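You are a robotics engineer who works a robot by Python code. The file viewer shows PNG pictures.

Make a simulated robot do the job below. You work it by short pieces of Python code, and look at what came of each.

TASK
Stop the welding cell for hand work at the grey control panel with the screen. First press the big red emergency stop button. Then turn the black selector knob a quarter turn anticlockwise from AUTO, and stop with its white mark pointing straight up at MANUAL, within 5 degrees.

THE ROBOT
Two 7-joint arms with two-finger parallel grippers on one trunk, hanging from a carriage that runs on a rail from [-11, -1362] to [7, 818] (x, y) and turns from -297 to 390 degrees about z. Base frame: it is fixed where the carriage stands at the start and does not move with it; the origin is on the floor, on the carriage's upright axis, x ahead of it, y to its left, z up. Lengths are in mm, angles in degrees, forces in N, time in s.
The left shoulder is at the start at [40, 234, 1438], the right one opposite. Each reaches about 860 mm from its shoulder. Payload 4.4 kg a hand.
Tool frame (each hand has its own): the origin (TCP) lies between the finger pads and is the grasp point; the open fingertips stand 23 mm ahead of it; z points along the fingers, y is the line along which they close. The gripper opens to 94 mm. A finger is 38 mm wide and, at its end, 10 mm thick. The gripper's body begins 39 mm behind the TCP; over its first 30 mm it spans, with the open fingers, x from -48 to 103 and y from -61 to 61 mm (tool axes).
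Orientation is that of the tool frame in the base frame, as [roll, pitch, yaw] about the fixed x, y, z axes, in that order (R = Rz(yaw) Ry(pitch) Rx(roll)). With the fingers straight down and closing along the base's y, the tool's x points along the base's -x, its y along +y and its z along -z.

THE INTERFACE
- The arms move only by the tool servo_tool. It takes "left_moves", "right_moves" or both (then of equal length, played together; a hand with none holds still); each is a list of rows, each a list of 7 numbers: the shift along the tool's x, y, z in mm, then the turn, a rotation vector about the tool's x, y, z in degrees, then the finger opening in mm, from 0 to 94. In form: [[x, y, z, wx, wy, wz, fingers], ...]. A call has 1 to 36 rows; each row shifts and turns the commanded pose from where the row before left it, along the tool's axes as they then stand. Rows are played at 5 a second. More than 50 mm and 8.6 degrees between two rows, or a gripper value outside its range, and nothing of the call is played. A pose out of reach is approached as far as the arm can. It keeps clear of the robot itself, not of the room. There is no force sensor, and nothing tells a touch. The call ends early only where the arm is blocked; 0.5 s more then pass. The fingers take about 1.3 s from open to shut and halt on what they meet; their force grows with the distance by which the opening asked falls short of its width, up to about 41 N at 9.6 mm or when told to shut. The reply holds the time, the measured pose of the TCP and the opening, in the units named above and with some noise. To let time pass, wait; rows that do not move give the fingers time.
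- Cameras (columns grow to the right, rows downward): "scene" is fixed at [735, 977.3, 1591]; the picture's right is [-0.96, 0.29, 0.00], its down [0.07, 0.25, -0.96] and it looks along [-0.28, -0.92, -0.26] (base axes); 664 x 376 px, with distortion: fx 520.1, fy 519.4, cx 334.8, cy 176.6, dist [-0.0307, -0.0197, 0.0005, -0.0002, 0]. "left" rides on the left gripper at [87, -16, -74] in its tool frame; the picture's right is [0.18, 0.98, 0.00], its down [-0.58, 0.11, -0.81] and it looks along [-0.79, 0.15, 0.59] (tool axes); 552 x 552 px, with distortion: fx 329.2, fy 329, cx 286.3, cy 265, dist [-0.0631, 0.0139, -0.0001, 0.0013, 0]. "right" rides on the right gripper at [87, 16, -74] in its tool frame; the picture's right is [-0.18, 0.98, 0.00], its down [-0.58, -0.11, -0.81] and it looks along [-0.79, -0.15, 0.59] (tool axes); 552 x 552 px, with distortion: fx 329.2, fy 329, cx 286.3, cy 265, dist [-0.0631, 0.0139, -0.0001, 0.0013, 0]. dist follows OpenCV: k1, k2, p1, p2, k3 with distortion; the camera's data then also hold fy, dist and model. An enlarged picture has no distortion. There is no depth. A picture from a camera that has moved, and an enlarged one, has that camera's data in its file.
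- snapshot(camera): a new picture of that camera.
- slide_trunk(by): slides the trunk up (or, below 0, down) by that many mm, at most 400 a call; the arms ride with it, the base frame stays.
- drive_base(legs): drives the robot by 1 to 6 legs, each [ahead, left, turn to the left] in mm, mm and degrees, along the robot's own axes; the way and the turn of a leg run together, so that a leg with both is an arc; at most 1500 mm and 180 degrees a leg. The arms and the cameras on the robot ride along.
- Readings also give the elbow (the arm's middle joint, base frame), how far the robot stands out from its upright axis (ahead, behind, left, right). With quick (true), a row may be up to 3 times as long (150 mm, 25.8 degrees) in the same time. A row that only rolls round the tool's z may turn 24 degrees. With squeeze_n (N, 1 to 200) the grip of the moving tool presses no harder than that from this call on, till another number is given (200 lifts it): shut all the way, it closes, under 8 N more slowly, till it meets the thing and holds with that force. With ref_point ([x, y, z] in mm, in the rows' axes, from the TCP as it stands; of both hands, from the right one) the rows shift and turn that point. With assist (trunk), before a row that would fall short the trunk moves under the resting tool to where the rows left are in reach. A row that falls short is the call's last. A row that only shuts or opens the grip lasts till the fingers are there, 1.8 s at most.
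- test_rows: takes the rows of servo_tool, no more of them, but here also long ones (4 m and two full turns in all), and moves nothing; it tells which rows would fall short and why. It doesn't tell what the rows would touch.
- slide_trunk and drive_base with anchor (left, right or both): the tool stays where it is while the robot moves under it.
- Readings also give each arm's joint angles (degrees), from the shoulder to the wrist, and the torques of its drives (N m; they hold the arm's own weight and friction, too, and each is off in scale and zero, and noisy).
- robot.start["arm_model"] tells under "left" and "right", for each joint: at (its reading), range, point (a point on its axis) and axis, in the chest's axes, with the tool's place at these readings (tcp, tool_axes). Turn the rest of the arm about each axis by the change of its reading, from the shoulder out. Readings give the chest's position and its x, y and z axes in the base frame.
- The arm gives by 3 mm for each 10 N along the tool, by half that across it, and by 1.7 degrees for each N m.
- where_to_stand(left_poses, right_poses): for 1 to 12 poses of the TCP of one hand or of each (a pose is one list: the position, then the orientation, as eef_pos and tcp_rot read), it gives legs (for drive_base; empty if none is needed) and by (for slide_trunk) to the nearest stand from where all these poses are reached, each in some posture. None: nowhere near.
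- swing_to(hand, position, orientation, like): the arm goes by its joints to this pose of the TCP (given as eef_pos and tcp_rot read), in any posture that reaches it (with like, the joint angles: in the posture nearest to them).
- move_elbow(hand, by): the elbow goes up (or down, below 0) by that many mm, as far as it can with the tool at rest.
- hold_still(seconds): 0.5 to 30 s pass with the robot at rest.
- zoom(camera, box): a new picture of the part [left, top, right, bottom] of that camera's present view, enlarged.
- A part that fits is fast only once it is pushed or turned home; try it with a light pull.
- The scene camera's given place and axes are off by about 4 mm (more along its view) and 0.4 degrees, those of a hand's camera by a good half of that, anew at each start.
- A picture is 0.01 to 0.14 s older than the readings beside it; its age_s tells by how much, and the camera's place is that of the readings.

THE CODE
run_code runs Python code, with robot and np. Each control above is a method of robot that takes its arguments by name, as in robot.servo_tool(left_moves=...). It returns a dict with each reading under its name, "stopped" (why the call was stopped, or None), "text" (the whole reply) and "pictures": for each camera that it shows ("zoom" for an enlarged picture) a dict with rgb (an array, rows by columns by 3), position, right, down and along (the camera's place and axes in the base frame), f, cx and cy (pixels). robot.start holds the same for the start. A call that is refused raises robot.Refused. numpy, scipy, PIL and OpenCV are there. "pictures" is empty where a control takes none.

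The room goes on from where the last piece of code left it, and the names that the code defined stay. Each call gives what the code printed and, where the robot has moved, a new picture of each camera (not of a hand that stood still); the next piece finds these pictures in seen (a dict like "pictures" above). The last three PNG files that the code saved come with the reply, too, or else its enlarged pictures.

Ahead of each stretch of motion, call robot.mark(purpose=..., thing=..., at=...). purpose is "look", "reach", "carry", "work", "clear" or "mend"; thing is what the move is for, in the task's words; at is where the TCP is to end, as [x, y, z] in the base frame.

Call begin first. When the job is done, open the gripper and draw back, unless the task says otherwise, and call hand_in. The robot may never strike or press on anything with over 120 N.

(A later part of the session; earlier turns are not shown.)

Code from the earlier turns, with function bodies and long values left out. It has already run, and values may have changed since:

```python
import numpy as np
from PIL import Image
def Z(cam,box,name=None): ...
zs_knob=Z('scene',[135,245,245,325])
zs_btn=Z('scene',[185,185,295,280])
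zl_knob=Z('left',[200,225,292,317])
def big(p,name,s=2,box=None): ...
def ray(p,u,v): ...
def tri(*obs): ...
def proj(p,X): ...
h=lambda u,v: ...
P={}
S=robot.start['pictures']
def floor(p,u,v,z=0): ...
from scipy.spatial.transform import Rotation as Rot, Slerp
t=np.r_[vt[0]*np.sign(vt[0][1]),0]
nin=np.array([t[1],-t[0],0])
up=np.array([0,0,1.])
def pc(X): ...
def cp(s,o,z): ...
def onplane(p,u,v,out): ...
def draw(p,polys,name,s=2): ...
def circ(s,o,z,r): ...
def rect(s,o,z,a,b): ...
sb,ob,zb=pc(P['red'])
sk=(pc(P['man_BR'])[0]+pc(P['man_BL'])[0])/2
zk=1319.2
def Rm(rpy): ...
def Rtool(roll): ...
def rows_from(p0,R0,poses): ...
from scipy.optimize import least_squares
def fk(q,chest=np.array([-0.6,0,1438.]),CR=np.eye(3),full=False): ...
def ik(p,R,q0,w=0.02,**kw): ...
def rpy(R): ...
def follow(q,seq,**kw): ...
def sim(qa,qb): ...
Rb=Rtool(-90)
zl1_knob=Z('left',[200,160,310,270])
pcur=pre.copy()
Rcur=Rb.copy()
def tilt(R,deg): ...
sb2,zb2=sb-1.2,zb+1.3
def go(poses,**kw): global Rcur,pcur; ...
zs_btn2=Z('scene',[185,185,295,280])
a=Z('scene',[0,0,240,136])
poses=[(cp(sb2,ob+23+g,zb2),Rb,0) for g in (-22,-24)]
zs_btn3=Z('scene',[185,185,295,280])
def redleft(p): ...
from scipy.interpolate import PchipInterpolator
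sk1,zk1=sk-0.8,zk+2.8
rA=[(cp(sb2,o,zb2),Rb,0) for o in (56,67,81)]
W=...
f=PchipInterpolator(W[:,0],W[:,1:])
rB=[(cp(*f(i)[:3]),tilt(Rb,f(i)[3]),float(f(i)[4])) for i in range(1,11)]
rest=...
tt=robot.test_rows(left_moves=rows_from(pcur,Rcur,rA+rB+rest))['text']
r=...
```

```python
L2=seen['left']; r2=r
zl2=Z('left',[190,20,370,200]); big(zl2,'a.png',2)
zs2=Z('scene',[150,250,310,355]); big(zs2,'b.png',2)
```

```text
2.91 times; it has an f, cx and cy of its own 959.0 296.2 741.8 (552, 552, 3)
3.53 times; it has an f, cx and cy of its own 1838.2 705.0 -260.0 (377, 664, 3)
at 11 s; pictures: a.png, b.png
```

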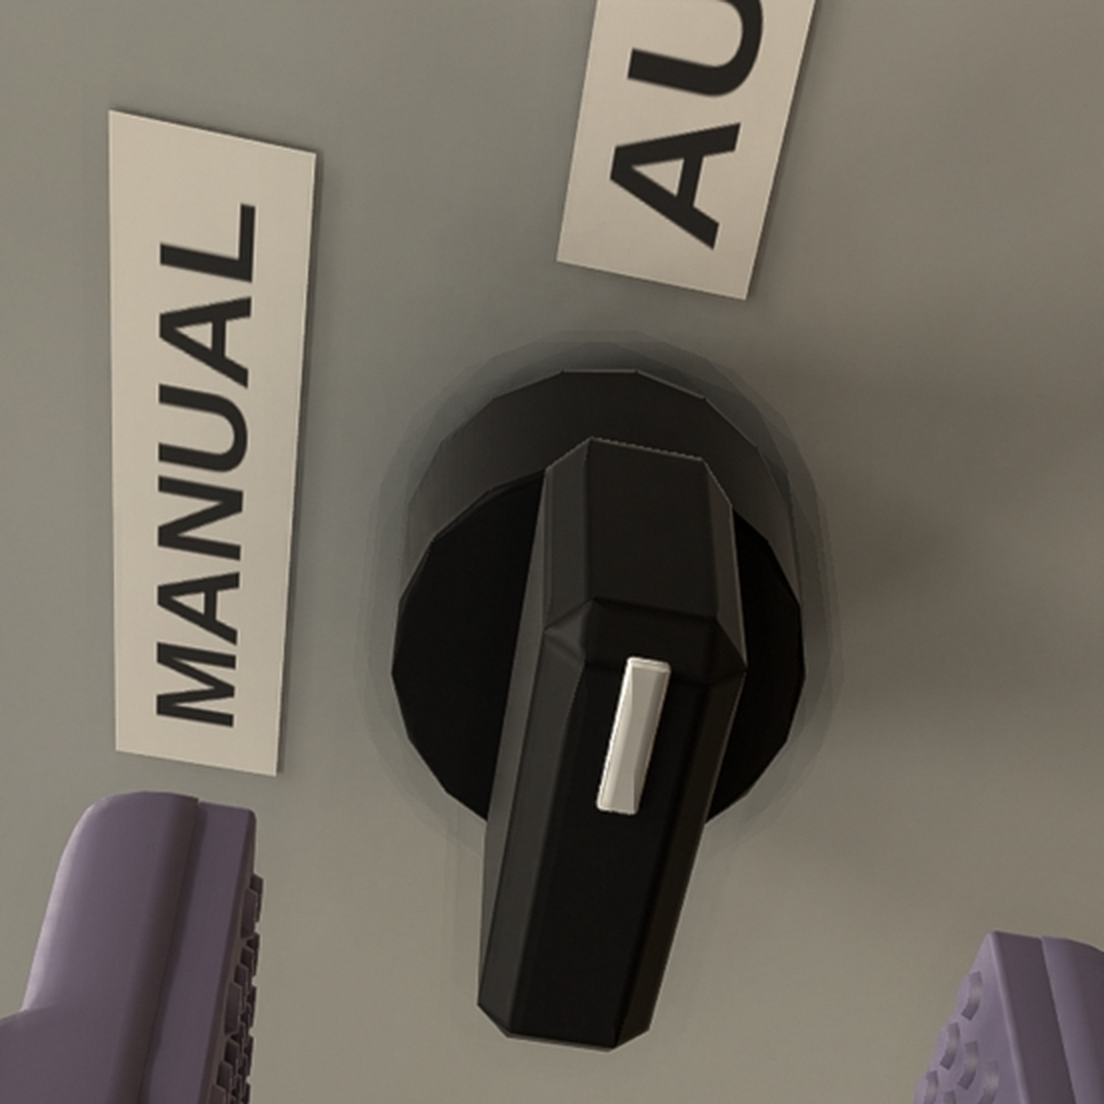

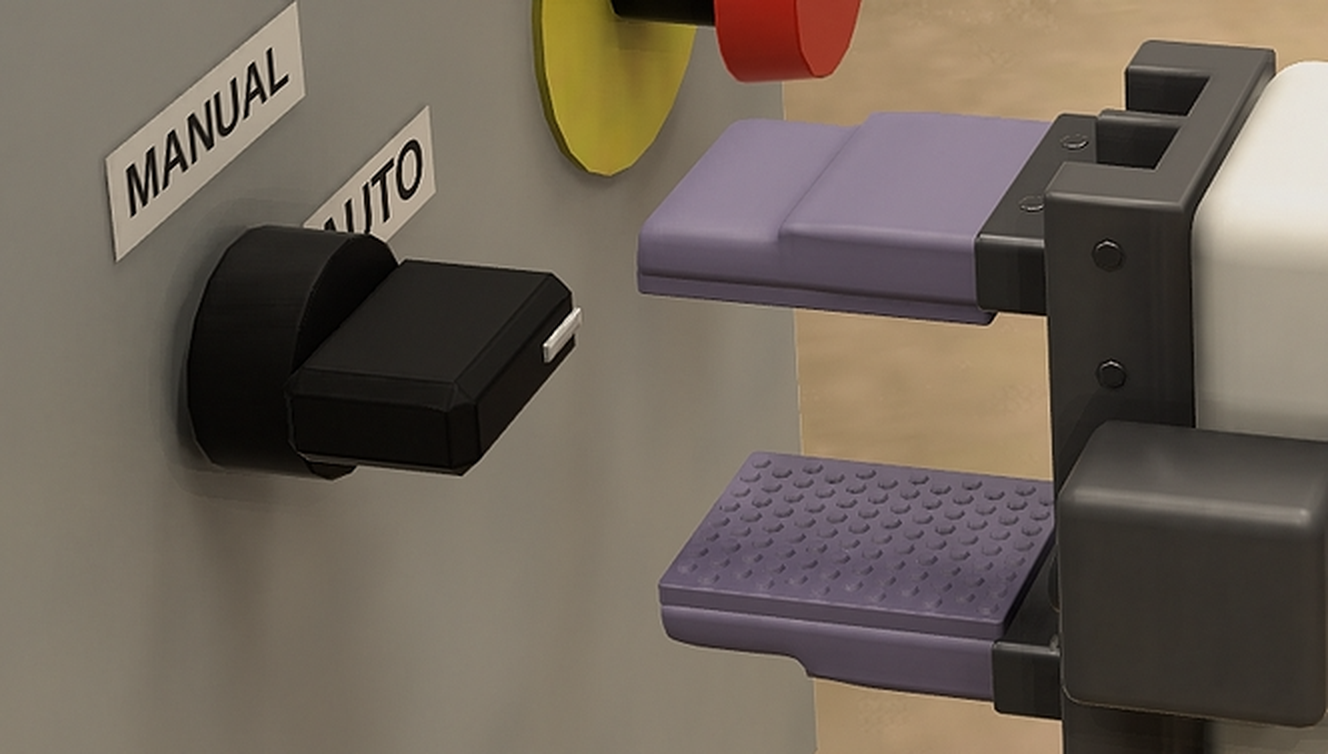

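```python
obs=[]
def add(p,grp,d):
    for n,uv in d.items(): obs.append((p,grp,n,np.array(h(*uv))))
add(zs_knob,'s',dict(man_BR=(564,171),man_TR=(554,46),man_BL=(317,390),man_TL=(303,254),auto_TR=(726,184),auto_BR=(736,297),auto_TL=(562,341),mark_out=(925,460),mark_in=(884,509)))
add(zl_knob,'l',dict(man_BR=(346,690),man_TR=(335,792),man_BL=(692,824),auto_TR=(98,460),auto_BR=(116,365),auto_TL=(387,577),auto_BL=(399,484),mark_out=(620,383),mark_in=(694,415)))
add(zl1_knob,'l',dict(man_TR=(140,330),man_BR=(315,355),man_TL=(132,736),man_BL=(286,756),auto_TR=(583,28),auto_BR=(770,58),auto_TL=(526,418),auto_BL=(695,442),mark_out=(575,856),mark_in=(560,941)))
add(zl2,'l',dict(man_TR=(108,110),man_BR=(317,153),man_TL=(116,749),man_BL=(277,775),auto_TL=(556,260),auto_BL=(746,299),mark_out=(648,666),mark_in=(616,810)))
names=sorted({o[2] for o in obs})
pT,RT=np.array(r2['left_eef_pos']),Rm(r2['left_tcp_rot'])
for nm,X in [('up cam side',[19,-22.2,23]),('low cam side',[19,22.2,23]),('up far',[-19,-22.2,23]),('low far',[-19,22.2,23])]:
    W_=pT+RT@X; print(nm,((proj(zl2,W_)+.5)*2-.5).round(),((proj(zs2,W_)+.5)*2-.5).round())
def adj(p,d):
    B=np.c_[p['right'],p['down'],p['along']]; B2=B@Rot.from_rotvec(np.radians(d[3:])).as_matrix()
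    return dict(p,position=p['position']+B@d[:3],right=B2[:,0],down=B2[:,1],along=B2[:,2])
fing=[(zl2,'l',[1,-1],(254,810)),(zl2,'l',[1,1],(995,932)),(zs2,'s',[-1,-1],(639,292)),(zs2,'s',[-1,1],(660,585)),(zs2,'s',[1,1],(752,452))]
def res(x):
    D={'s':x[:6],'l':x[6:12]}; fw,fy,fz=x[12:15]; X=dict(zip(names,x[15:].reshape(-1,3)))
    out=[x[:3]/4,x[3:6]/.4,x[6:9]/2,x[9:12]/.25,[(fw-19)/1,(fy-22.2)/1,(fz-23)/.7]]
    for p,g,n,uv in obs:
        dist=np.linalg.norm(X[n]-p['position']); out.append((proj(adj(p,D[g]),X[n])-uv)/p['f']*dist/0.5)
    for p,g,sg,uv in fing:
        Wp=pT+RT@[sg[0]*fw,sg[1]*fy,fz]; dist=np.linalg.norm(Wp-p['position']); out.append((proj(adj(p,D[g]),Wp)-h(*uv))/p['f']*dist/0.5)
    return np.concatenate(out)
x0=np.r_[np.zeros(12),19,22.2,23,np.concatenate([P.get(n,P['man_BL']) for n in names])]
s_=least_squares(res,x0); print(s_.x[:15].round(2),np.sqrt(np.mean(s_.fun**2)))
X=dict(zip(names,s_.x[15:].reshape(-1,3))); Ds,Dl=s_.x[:6],s_.x[6:12]
np.set_printoptions(suppress=True)
for n in names: print(n,pc(X[n]).round(1))
print('knob s',np.mean([pc(X[n])[0] for n in names if n[:3]=='man']),'z',np.mean([pc(X[n])[2] for n in names if n[:3]=='aut']))
```

```text
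up cam side [288. 807.] [728. 175.]
low cam side [1025.  926.] [743. 439.]
up far [ 257. 1256.] [628. 292.]
low far [ 844. 1330.] [647. 571.]
[-0.08 -2.02 -0.75 -0.06 -0.19  0.05  1.4   0.82 -3.89 -0.14  0.06 -0.24
 18.49 23.15 23.65] 0.3921329251688435
auto_BL [  28.1   -1.4 1312.7]
auto_BR [ -16.3   -1.5 1313. ]
auto_TL [  27.9   -1.1 1328.8]
auto_TR [ -16.3   -1.7 1328.9]
man_BL [  80.1   -0.6 1348.8]
man_BR [  23.9   -1.2 1348.8]
man_TL [  80.1   -0.6 1364.9]
man_TR [  24.    -1.1 1364.9]
mark_in [  45.1   47.3 1320.8]
mark_out [  33.4   47.1 1320.9]
knob s 52.0373597415316 z 1320.8433332833577
at 11 s; pictures: none, as the robot has not moved
```

```python
sk2,zk2=51.2,1320.9
outs=[90,81,71,62,54,49,46.5,46]; gs=[42,40,37,34,31,28,25,22]
poses=[(cp(sk1+(sk2-sk1)*min(1,(i+1)/3),o,zk1+(zk2-zk1)*min(1,(i+1)/3)),Rb,g) for i,(o,g) in enumerate(zip(outs,gs))]
poses.append((poses[-1][0],Rb,0))
robot.mark(purpose='reach',thing='black selector knob',at=[float(a) for a in poses[-1][0]])
r=go(poses); r3=r
zl3=Z('left',[170,90,400,320]); big(zl3,'a.png',2)
zs3=Z('scene',[135,245,265,345]); big(zs3,'b.png',2)
```

```text
stopped None t 13.0 cmd [  51.2   46.  1320.9] meas [  50.1   46.4 1319.4] rot err(tool) [0.  0.  0.1] grip 15.0
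 q [46.7, 43.9, -20.6, 61.9, 117.8, -36.2, 22.1] tau [21.7, 10.25, 6.84, 6.51, 0.78, 0.34, -0.06] elbow [261.4, 484.7, 1271.5] chest [-0.0, 0.0, 1438.4]
2.34 times; it has an f, cx and cy of its own 771.1 279.8 421.2 (552, 552, 3)
3.71 times; it has an f, cx and cy of its own 1930.1 835.5 -254.4 (377, 664, 3)
at 13 s; pictures: scene, left, a.png, b.png
```

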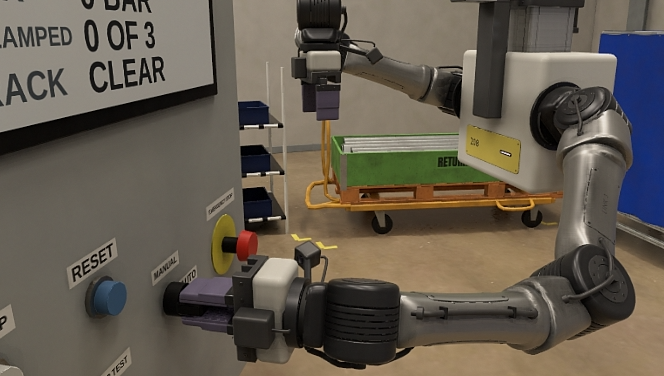

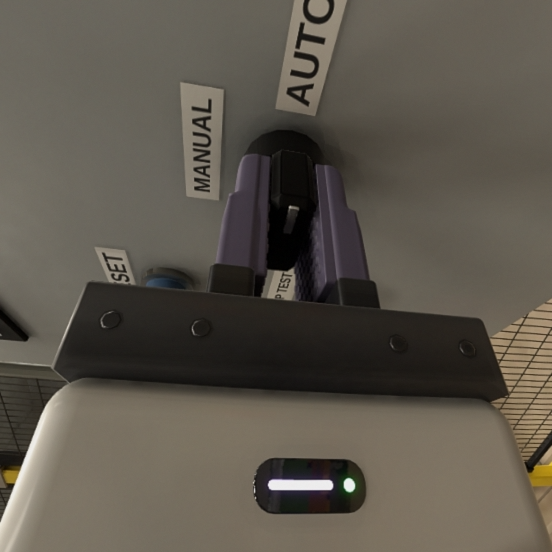

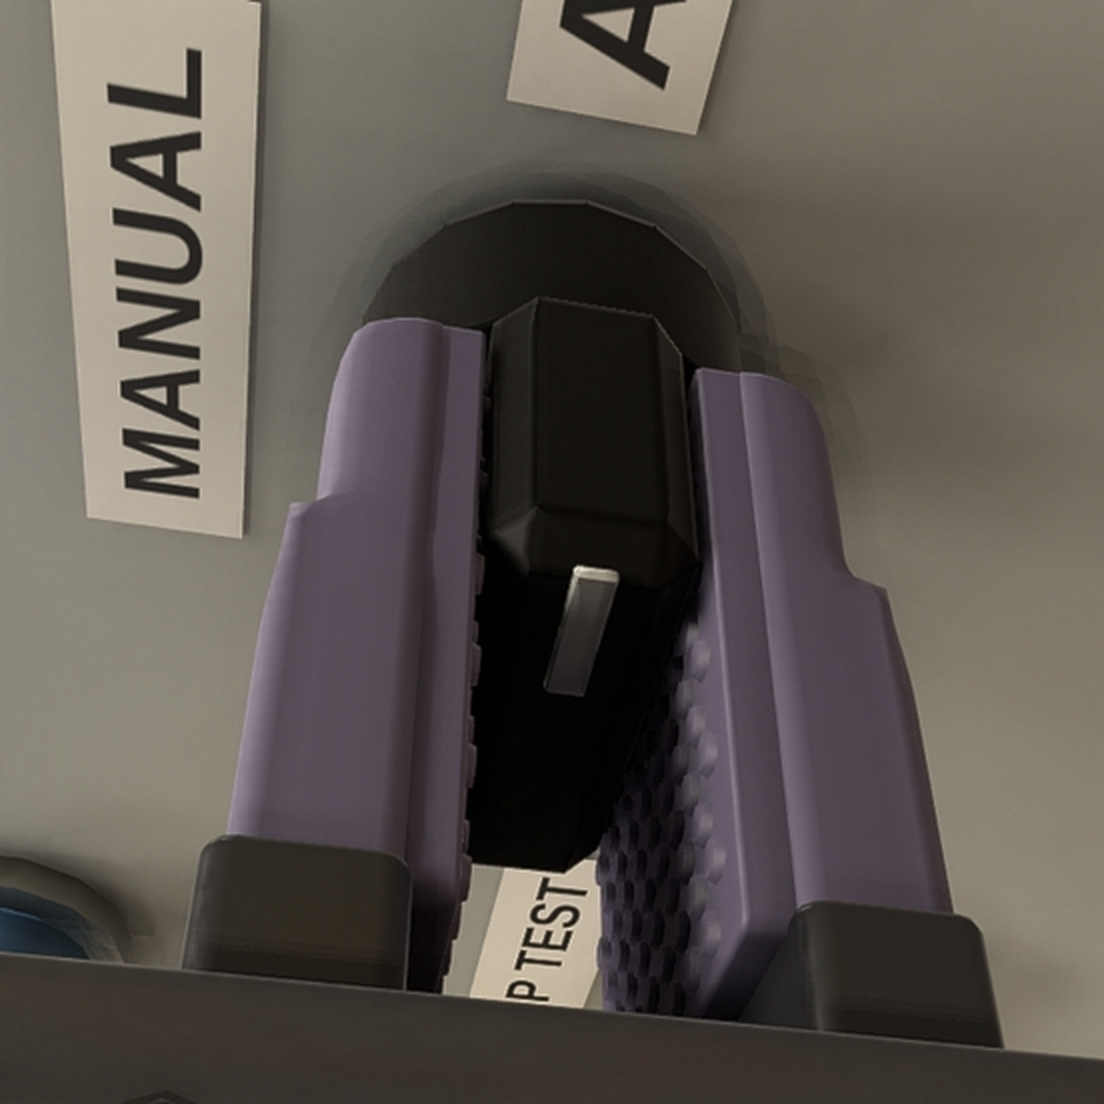

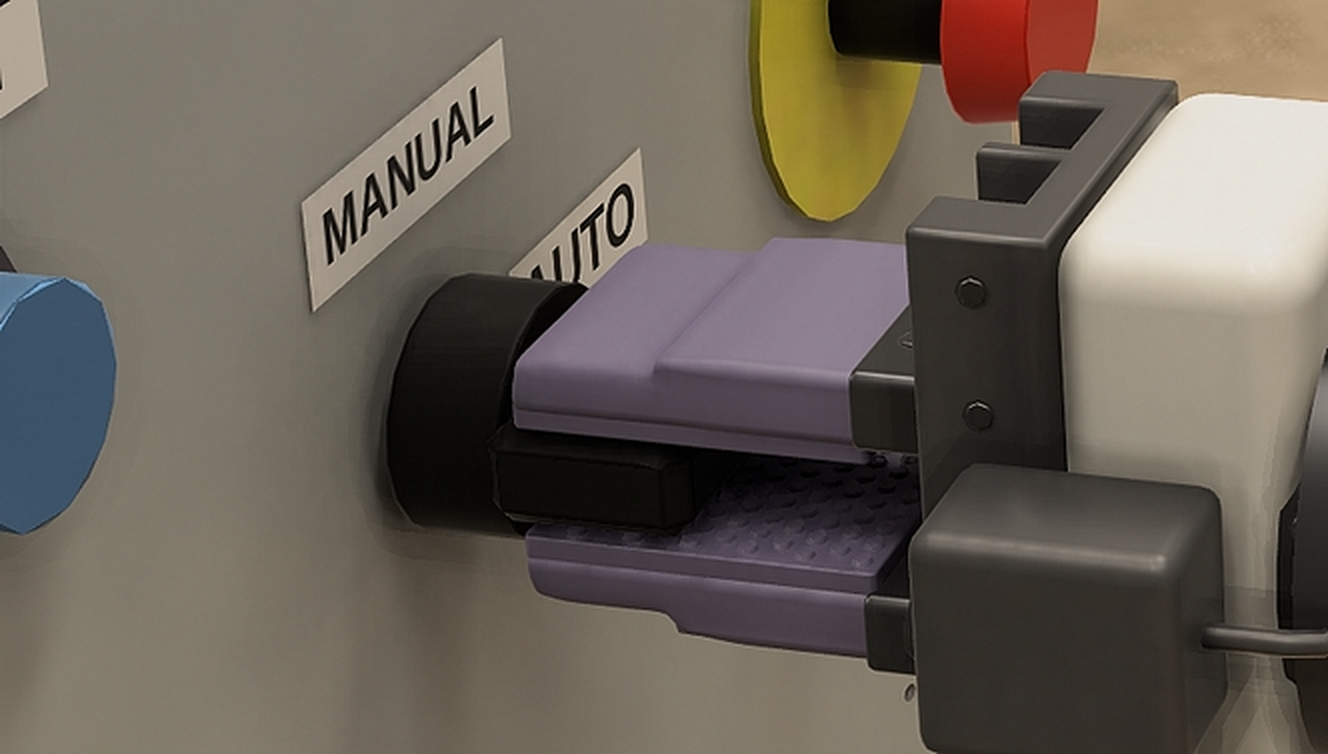

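```python
angs=[3,9,17,25,33,41,49,57,65,73,80,85,88.5,90]
pk=cp(sk2,46,zk2)
poses=[(pk+(-0.3*t-0.6*up)*min(1,a/20),Rtool(-90-a),0) for a in angs]
tt=robot.test_rows(left_moves=rows_from(pcur,Rcur,poses))['text'];print(tt)
if 'every row' in tt:
    robot.mark(purpose='work',thing='black selector knob',at=[float(a) for a in poses[-1][0]])
    r=go(poses); r4=r
    zl4=Z('left',[170,90,400,320]); big(zl4,'a.png',2)
    zs4=Z('scene',[135,245,265,345]); big(zs4,'b.png',2)
```

```text
every row is in reach
stopped None t 16.7 cmd [  50.9   46.  1320.3] meas [  50.8   46.1 1319. ] rot err(tool) [0.6  0.4  0.03] grip 15.1
 q [51.1, 49.8, -36.3, 62.4, 137.2, -29.1, 103.1] tau [25.37, 11.26, 9.67, 5.42, 0.85, 0.23, -0.07] elbow [255.4, 509.2, 1296.6] chest [-0.6, -0.2, 1438.1]
2.34 times; it has an f, cx and cy of its own 771.1 279.8 421.2 (552, 552, 3)
3.71 times; it has an f, cx and cy of its own 1930.1 835.5 -254.4 (377, 664, 3)
at 17 s; pictures: scene, left, a.png, b.png
```

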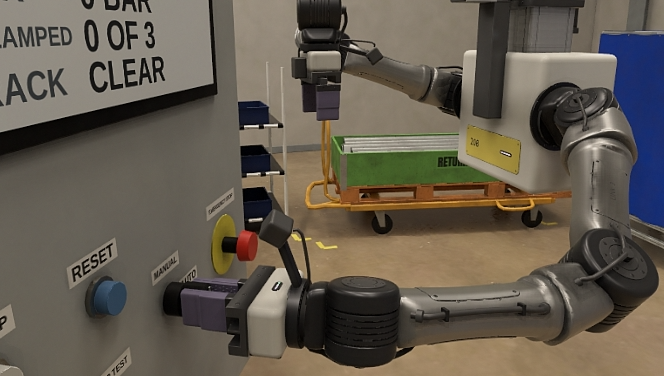

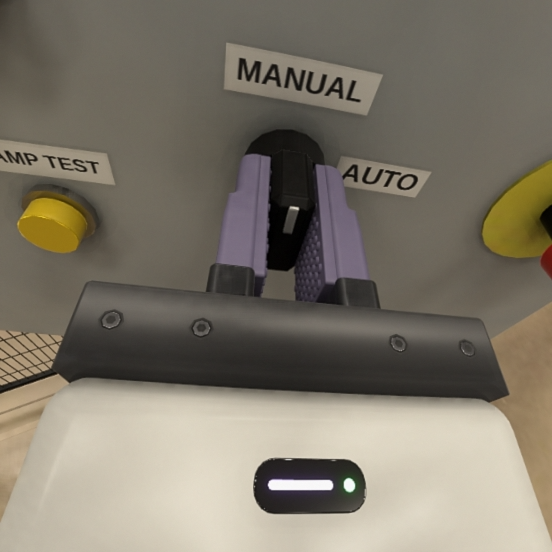

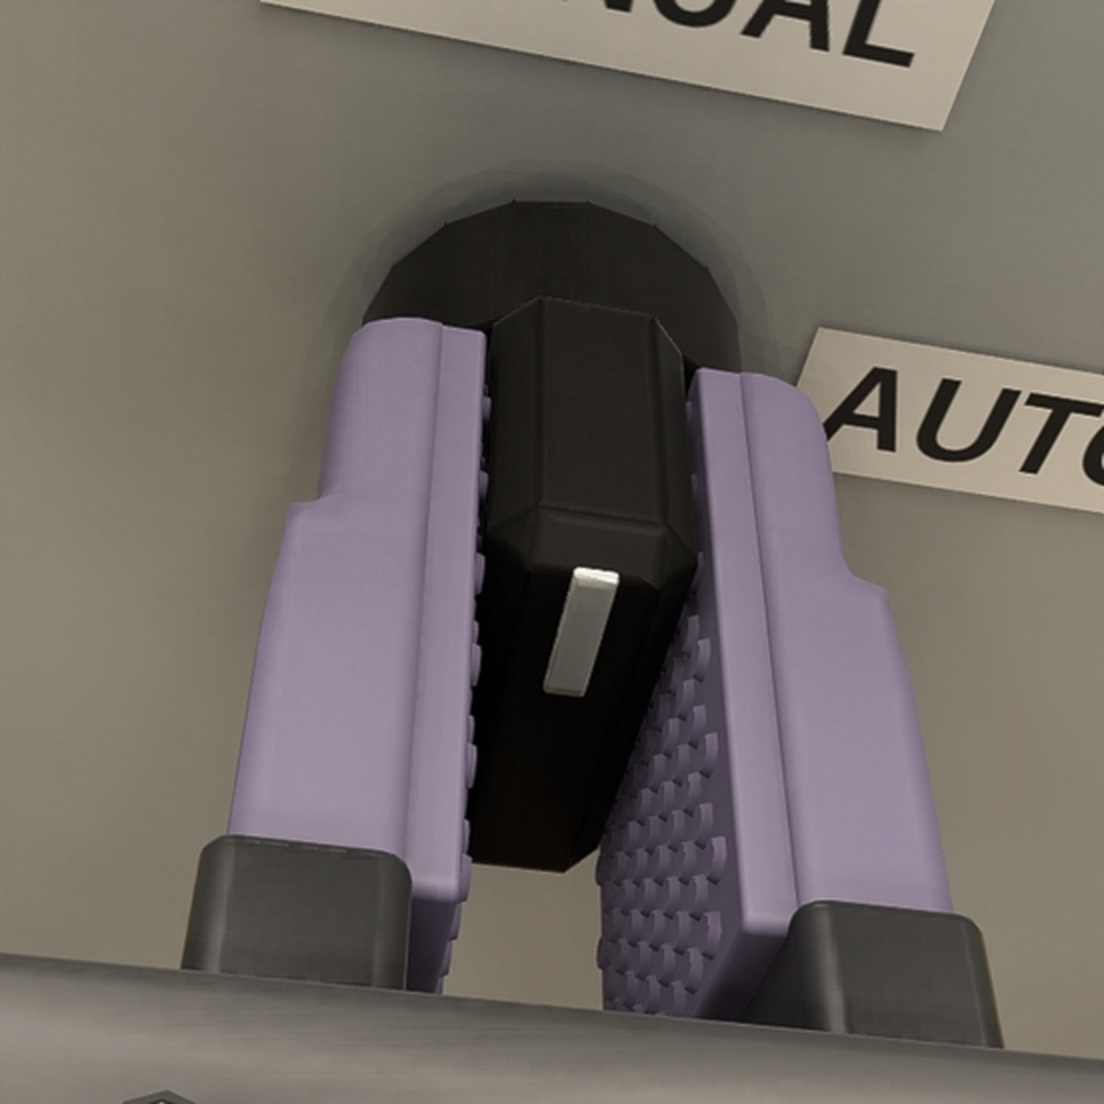

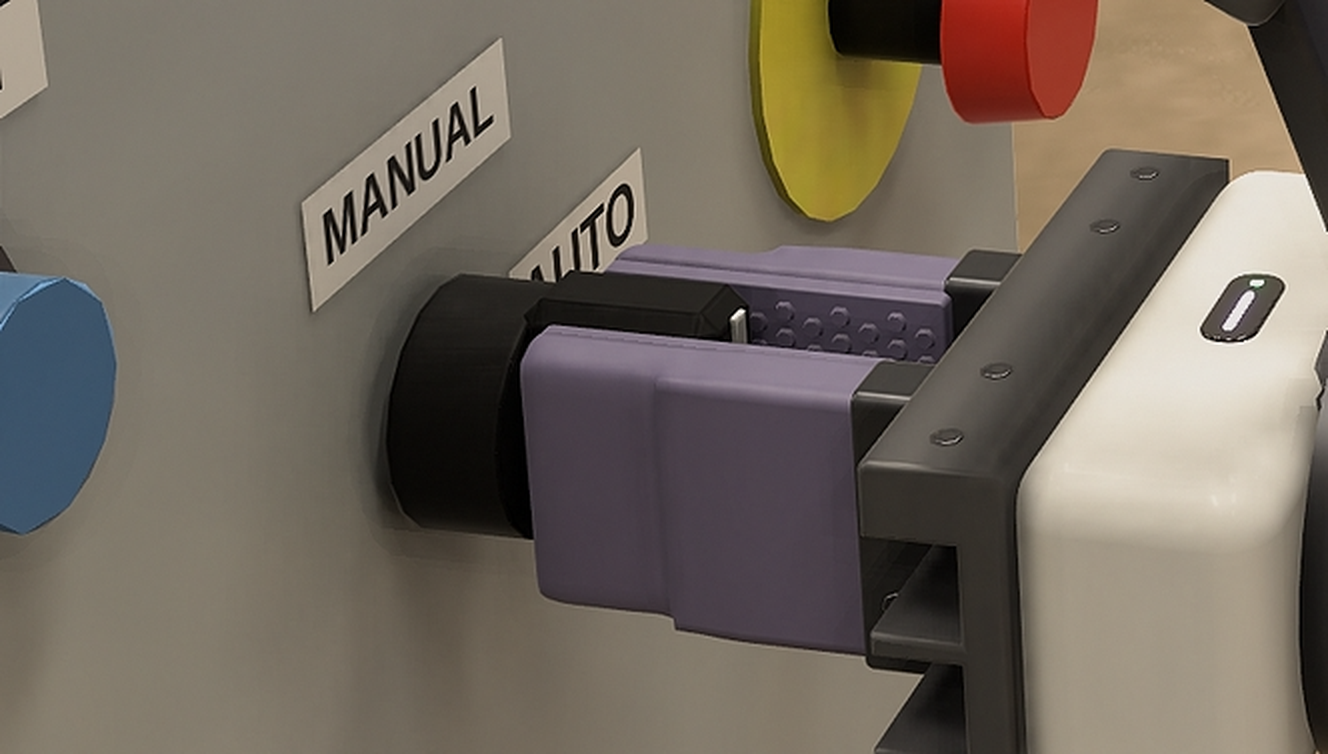

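```python
def mark_angle(p,a,b,out=47.1):
    A=pc(onplane(adj(p,Dl),*h(*a),out));B=pc(onplane(adj(p,Dl),*h(*b),out)); d=A-B
    return np.degrees(np.arctan2(-d[0],d[2])).round(2),A.round(1),B.round(1)   # clockwise from up
print('before',mark_angle(zl3,(595,580),(565,693)),'after',mark_angle(zl4,(595,580),(565,693)))
pe=pcur.copy();Re=Rcur.copy()
poses=[(pe,Re,44)]+[(pe-nin*d,Re,g) for d,g in [(4,46),(13,50),(27,56),(46,64),(70,74),(94,84),(114,94),(128,94),(135,94)]]
tt=robot.test_rows(left_moves=rows_from(pcur,Rcur,poses))['text'];print(tt)
if 'every row' in tt:
    robot.mark(purpose='clear',thing='black selector knob',at=[float(a) for a in poses[-1][0]])
    r=go(poses); r5=r
    zs5=Z('scene',[135,245,245,325]); big(zs5,'b.png',2)
    zl5=Z('left',[230,10,360,140]); big(zl5,'a.png',2)
    zs_btn5=Z('scene',[185,185,295,280]); print('button',redleft(zs_btn5))
```

```text
before (np.float64(89.21), array([  31.3,   47.1, 1320.9]), array([  42.8,   47.1, 1320.7])) after (np.float64(-0.7), array([  49.2,   47.1, 1336.6]), array([  49. ,   47.1, 1324.9]))
every row is in reach
stopped None t 20.0 cmd [  50.9  181.  1320.3] meas [  51.1  181.  1321.9] rot err(tool) [-0.2  -0.18 -0.08] grip 93.9
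 q [24.3, 63.9, -14.5, 80.8, 141.8, -31.2, 104.7] tau [14.47, 16.76, 8.33, 3.63, 0.57, 0.13, -0.1] elbow [137.7, 566.9, 1294.7] chest [0.4, -0.8, 1438.9]
4.64 times; it has an f, cx and cy of its own 2414.7 1008.0 -318.4 (377, 664, 3)
3.98 times; it has an f, cx and cy of its own 1311.0 241.1 1054.5 (552, 552, 3)
3.95 times; it has an f, cx and cy of its own 2052.0 707.1 -33.2 (377, 664, 3)
button 319.56363636363636
at 20 s; pictures: scene, left, b.png, a.png
```

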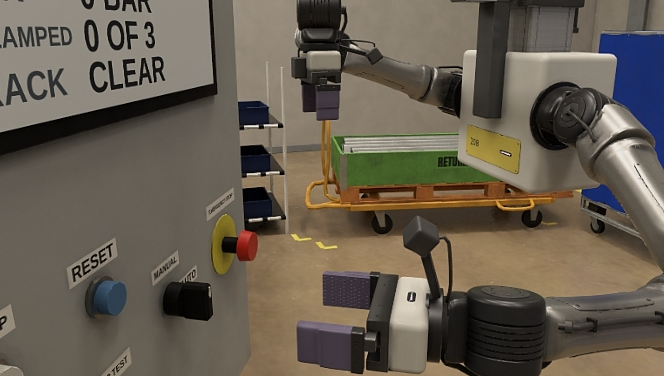

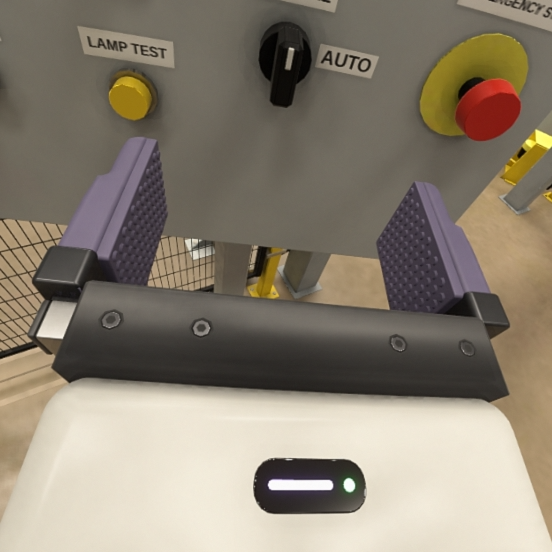

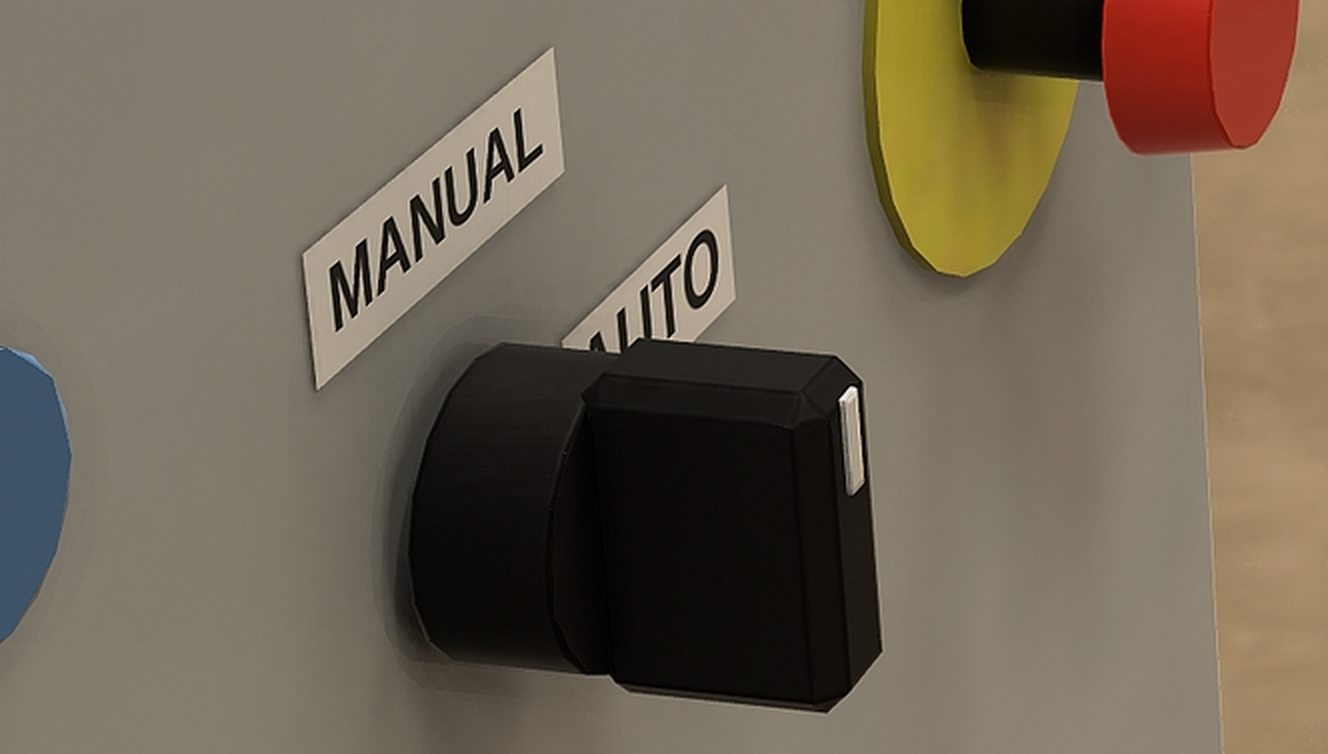

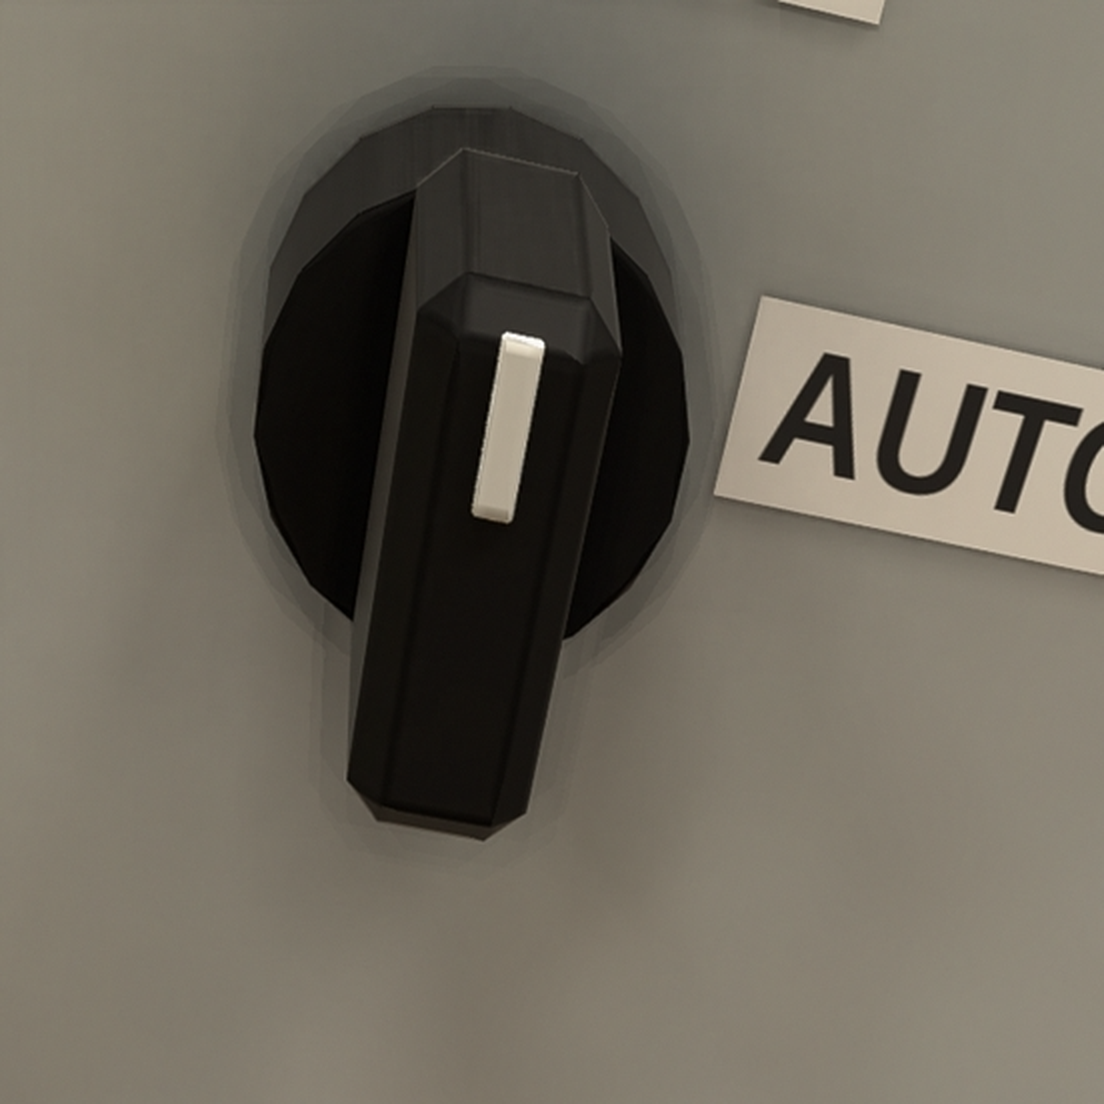

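```python
print('mark',mark_angle(zl5,(524,342),(492,518)))
print('bar edge',mark_angle(zl5,(582,362),(494,820),46))
print('label edge',mark_angle(zl5,(762,295),(714,494),-1))
```

```text
mark (np.float64(0.16), array([  51.1,   47.1, 1338.3]), array([  51.1,   47.1, 1326.5]))
bar edge (np.float64(-0.25), array([  46.6,   46. , 1337.4]), array([  46.5,   46. , 1303.5]))
label edge (np.float64(0.01), array([  27.7,   -1. , 1328.4]), array([  27.7,   -1. , 1312.4]))
at 20 s; pictures: none, as the robot has not moved
```

Request:
hand_in()

```text
Handed in.
```

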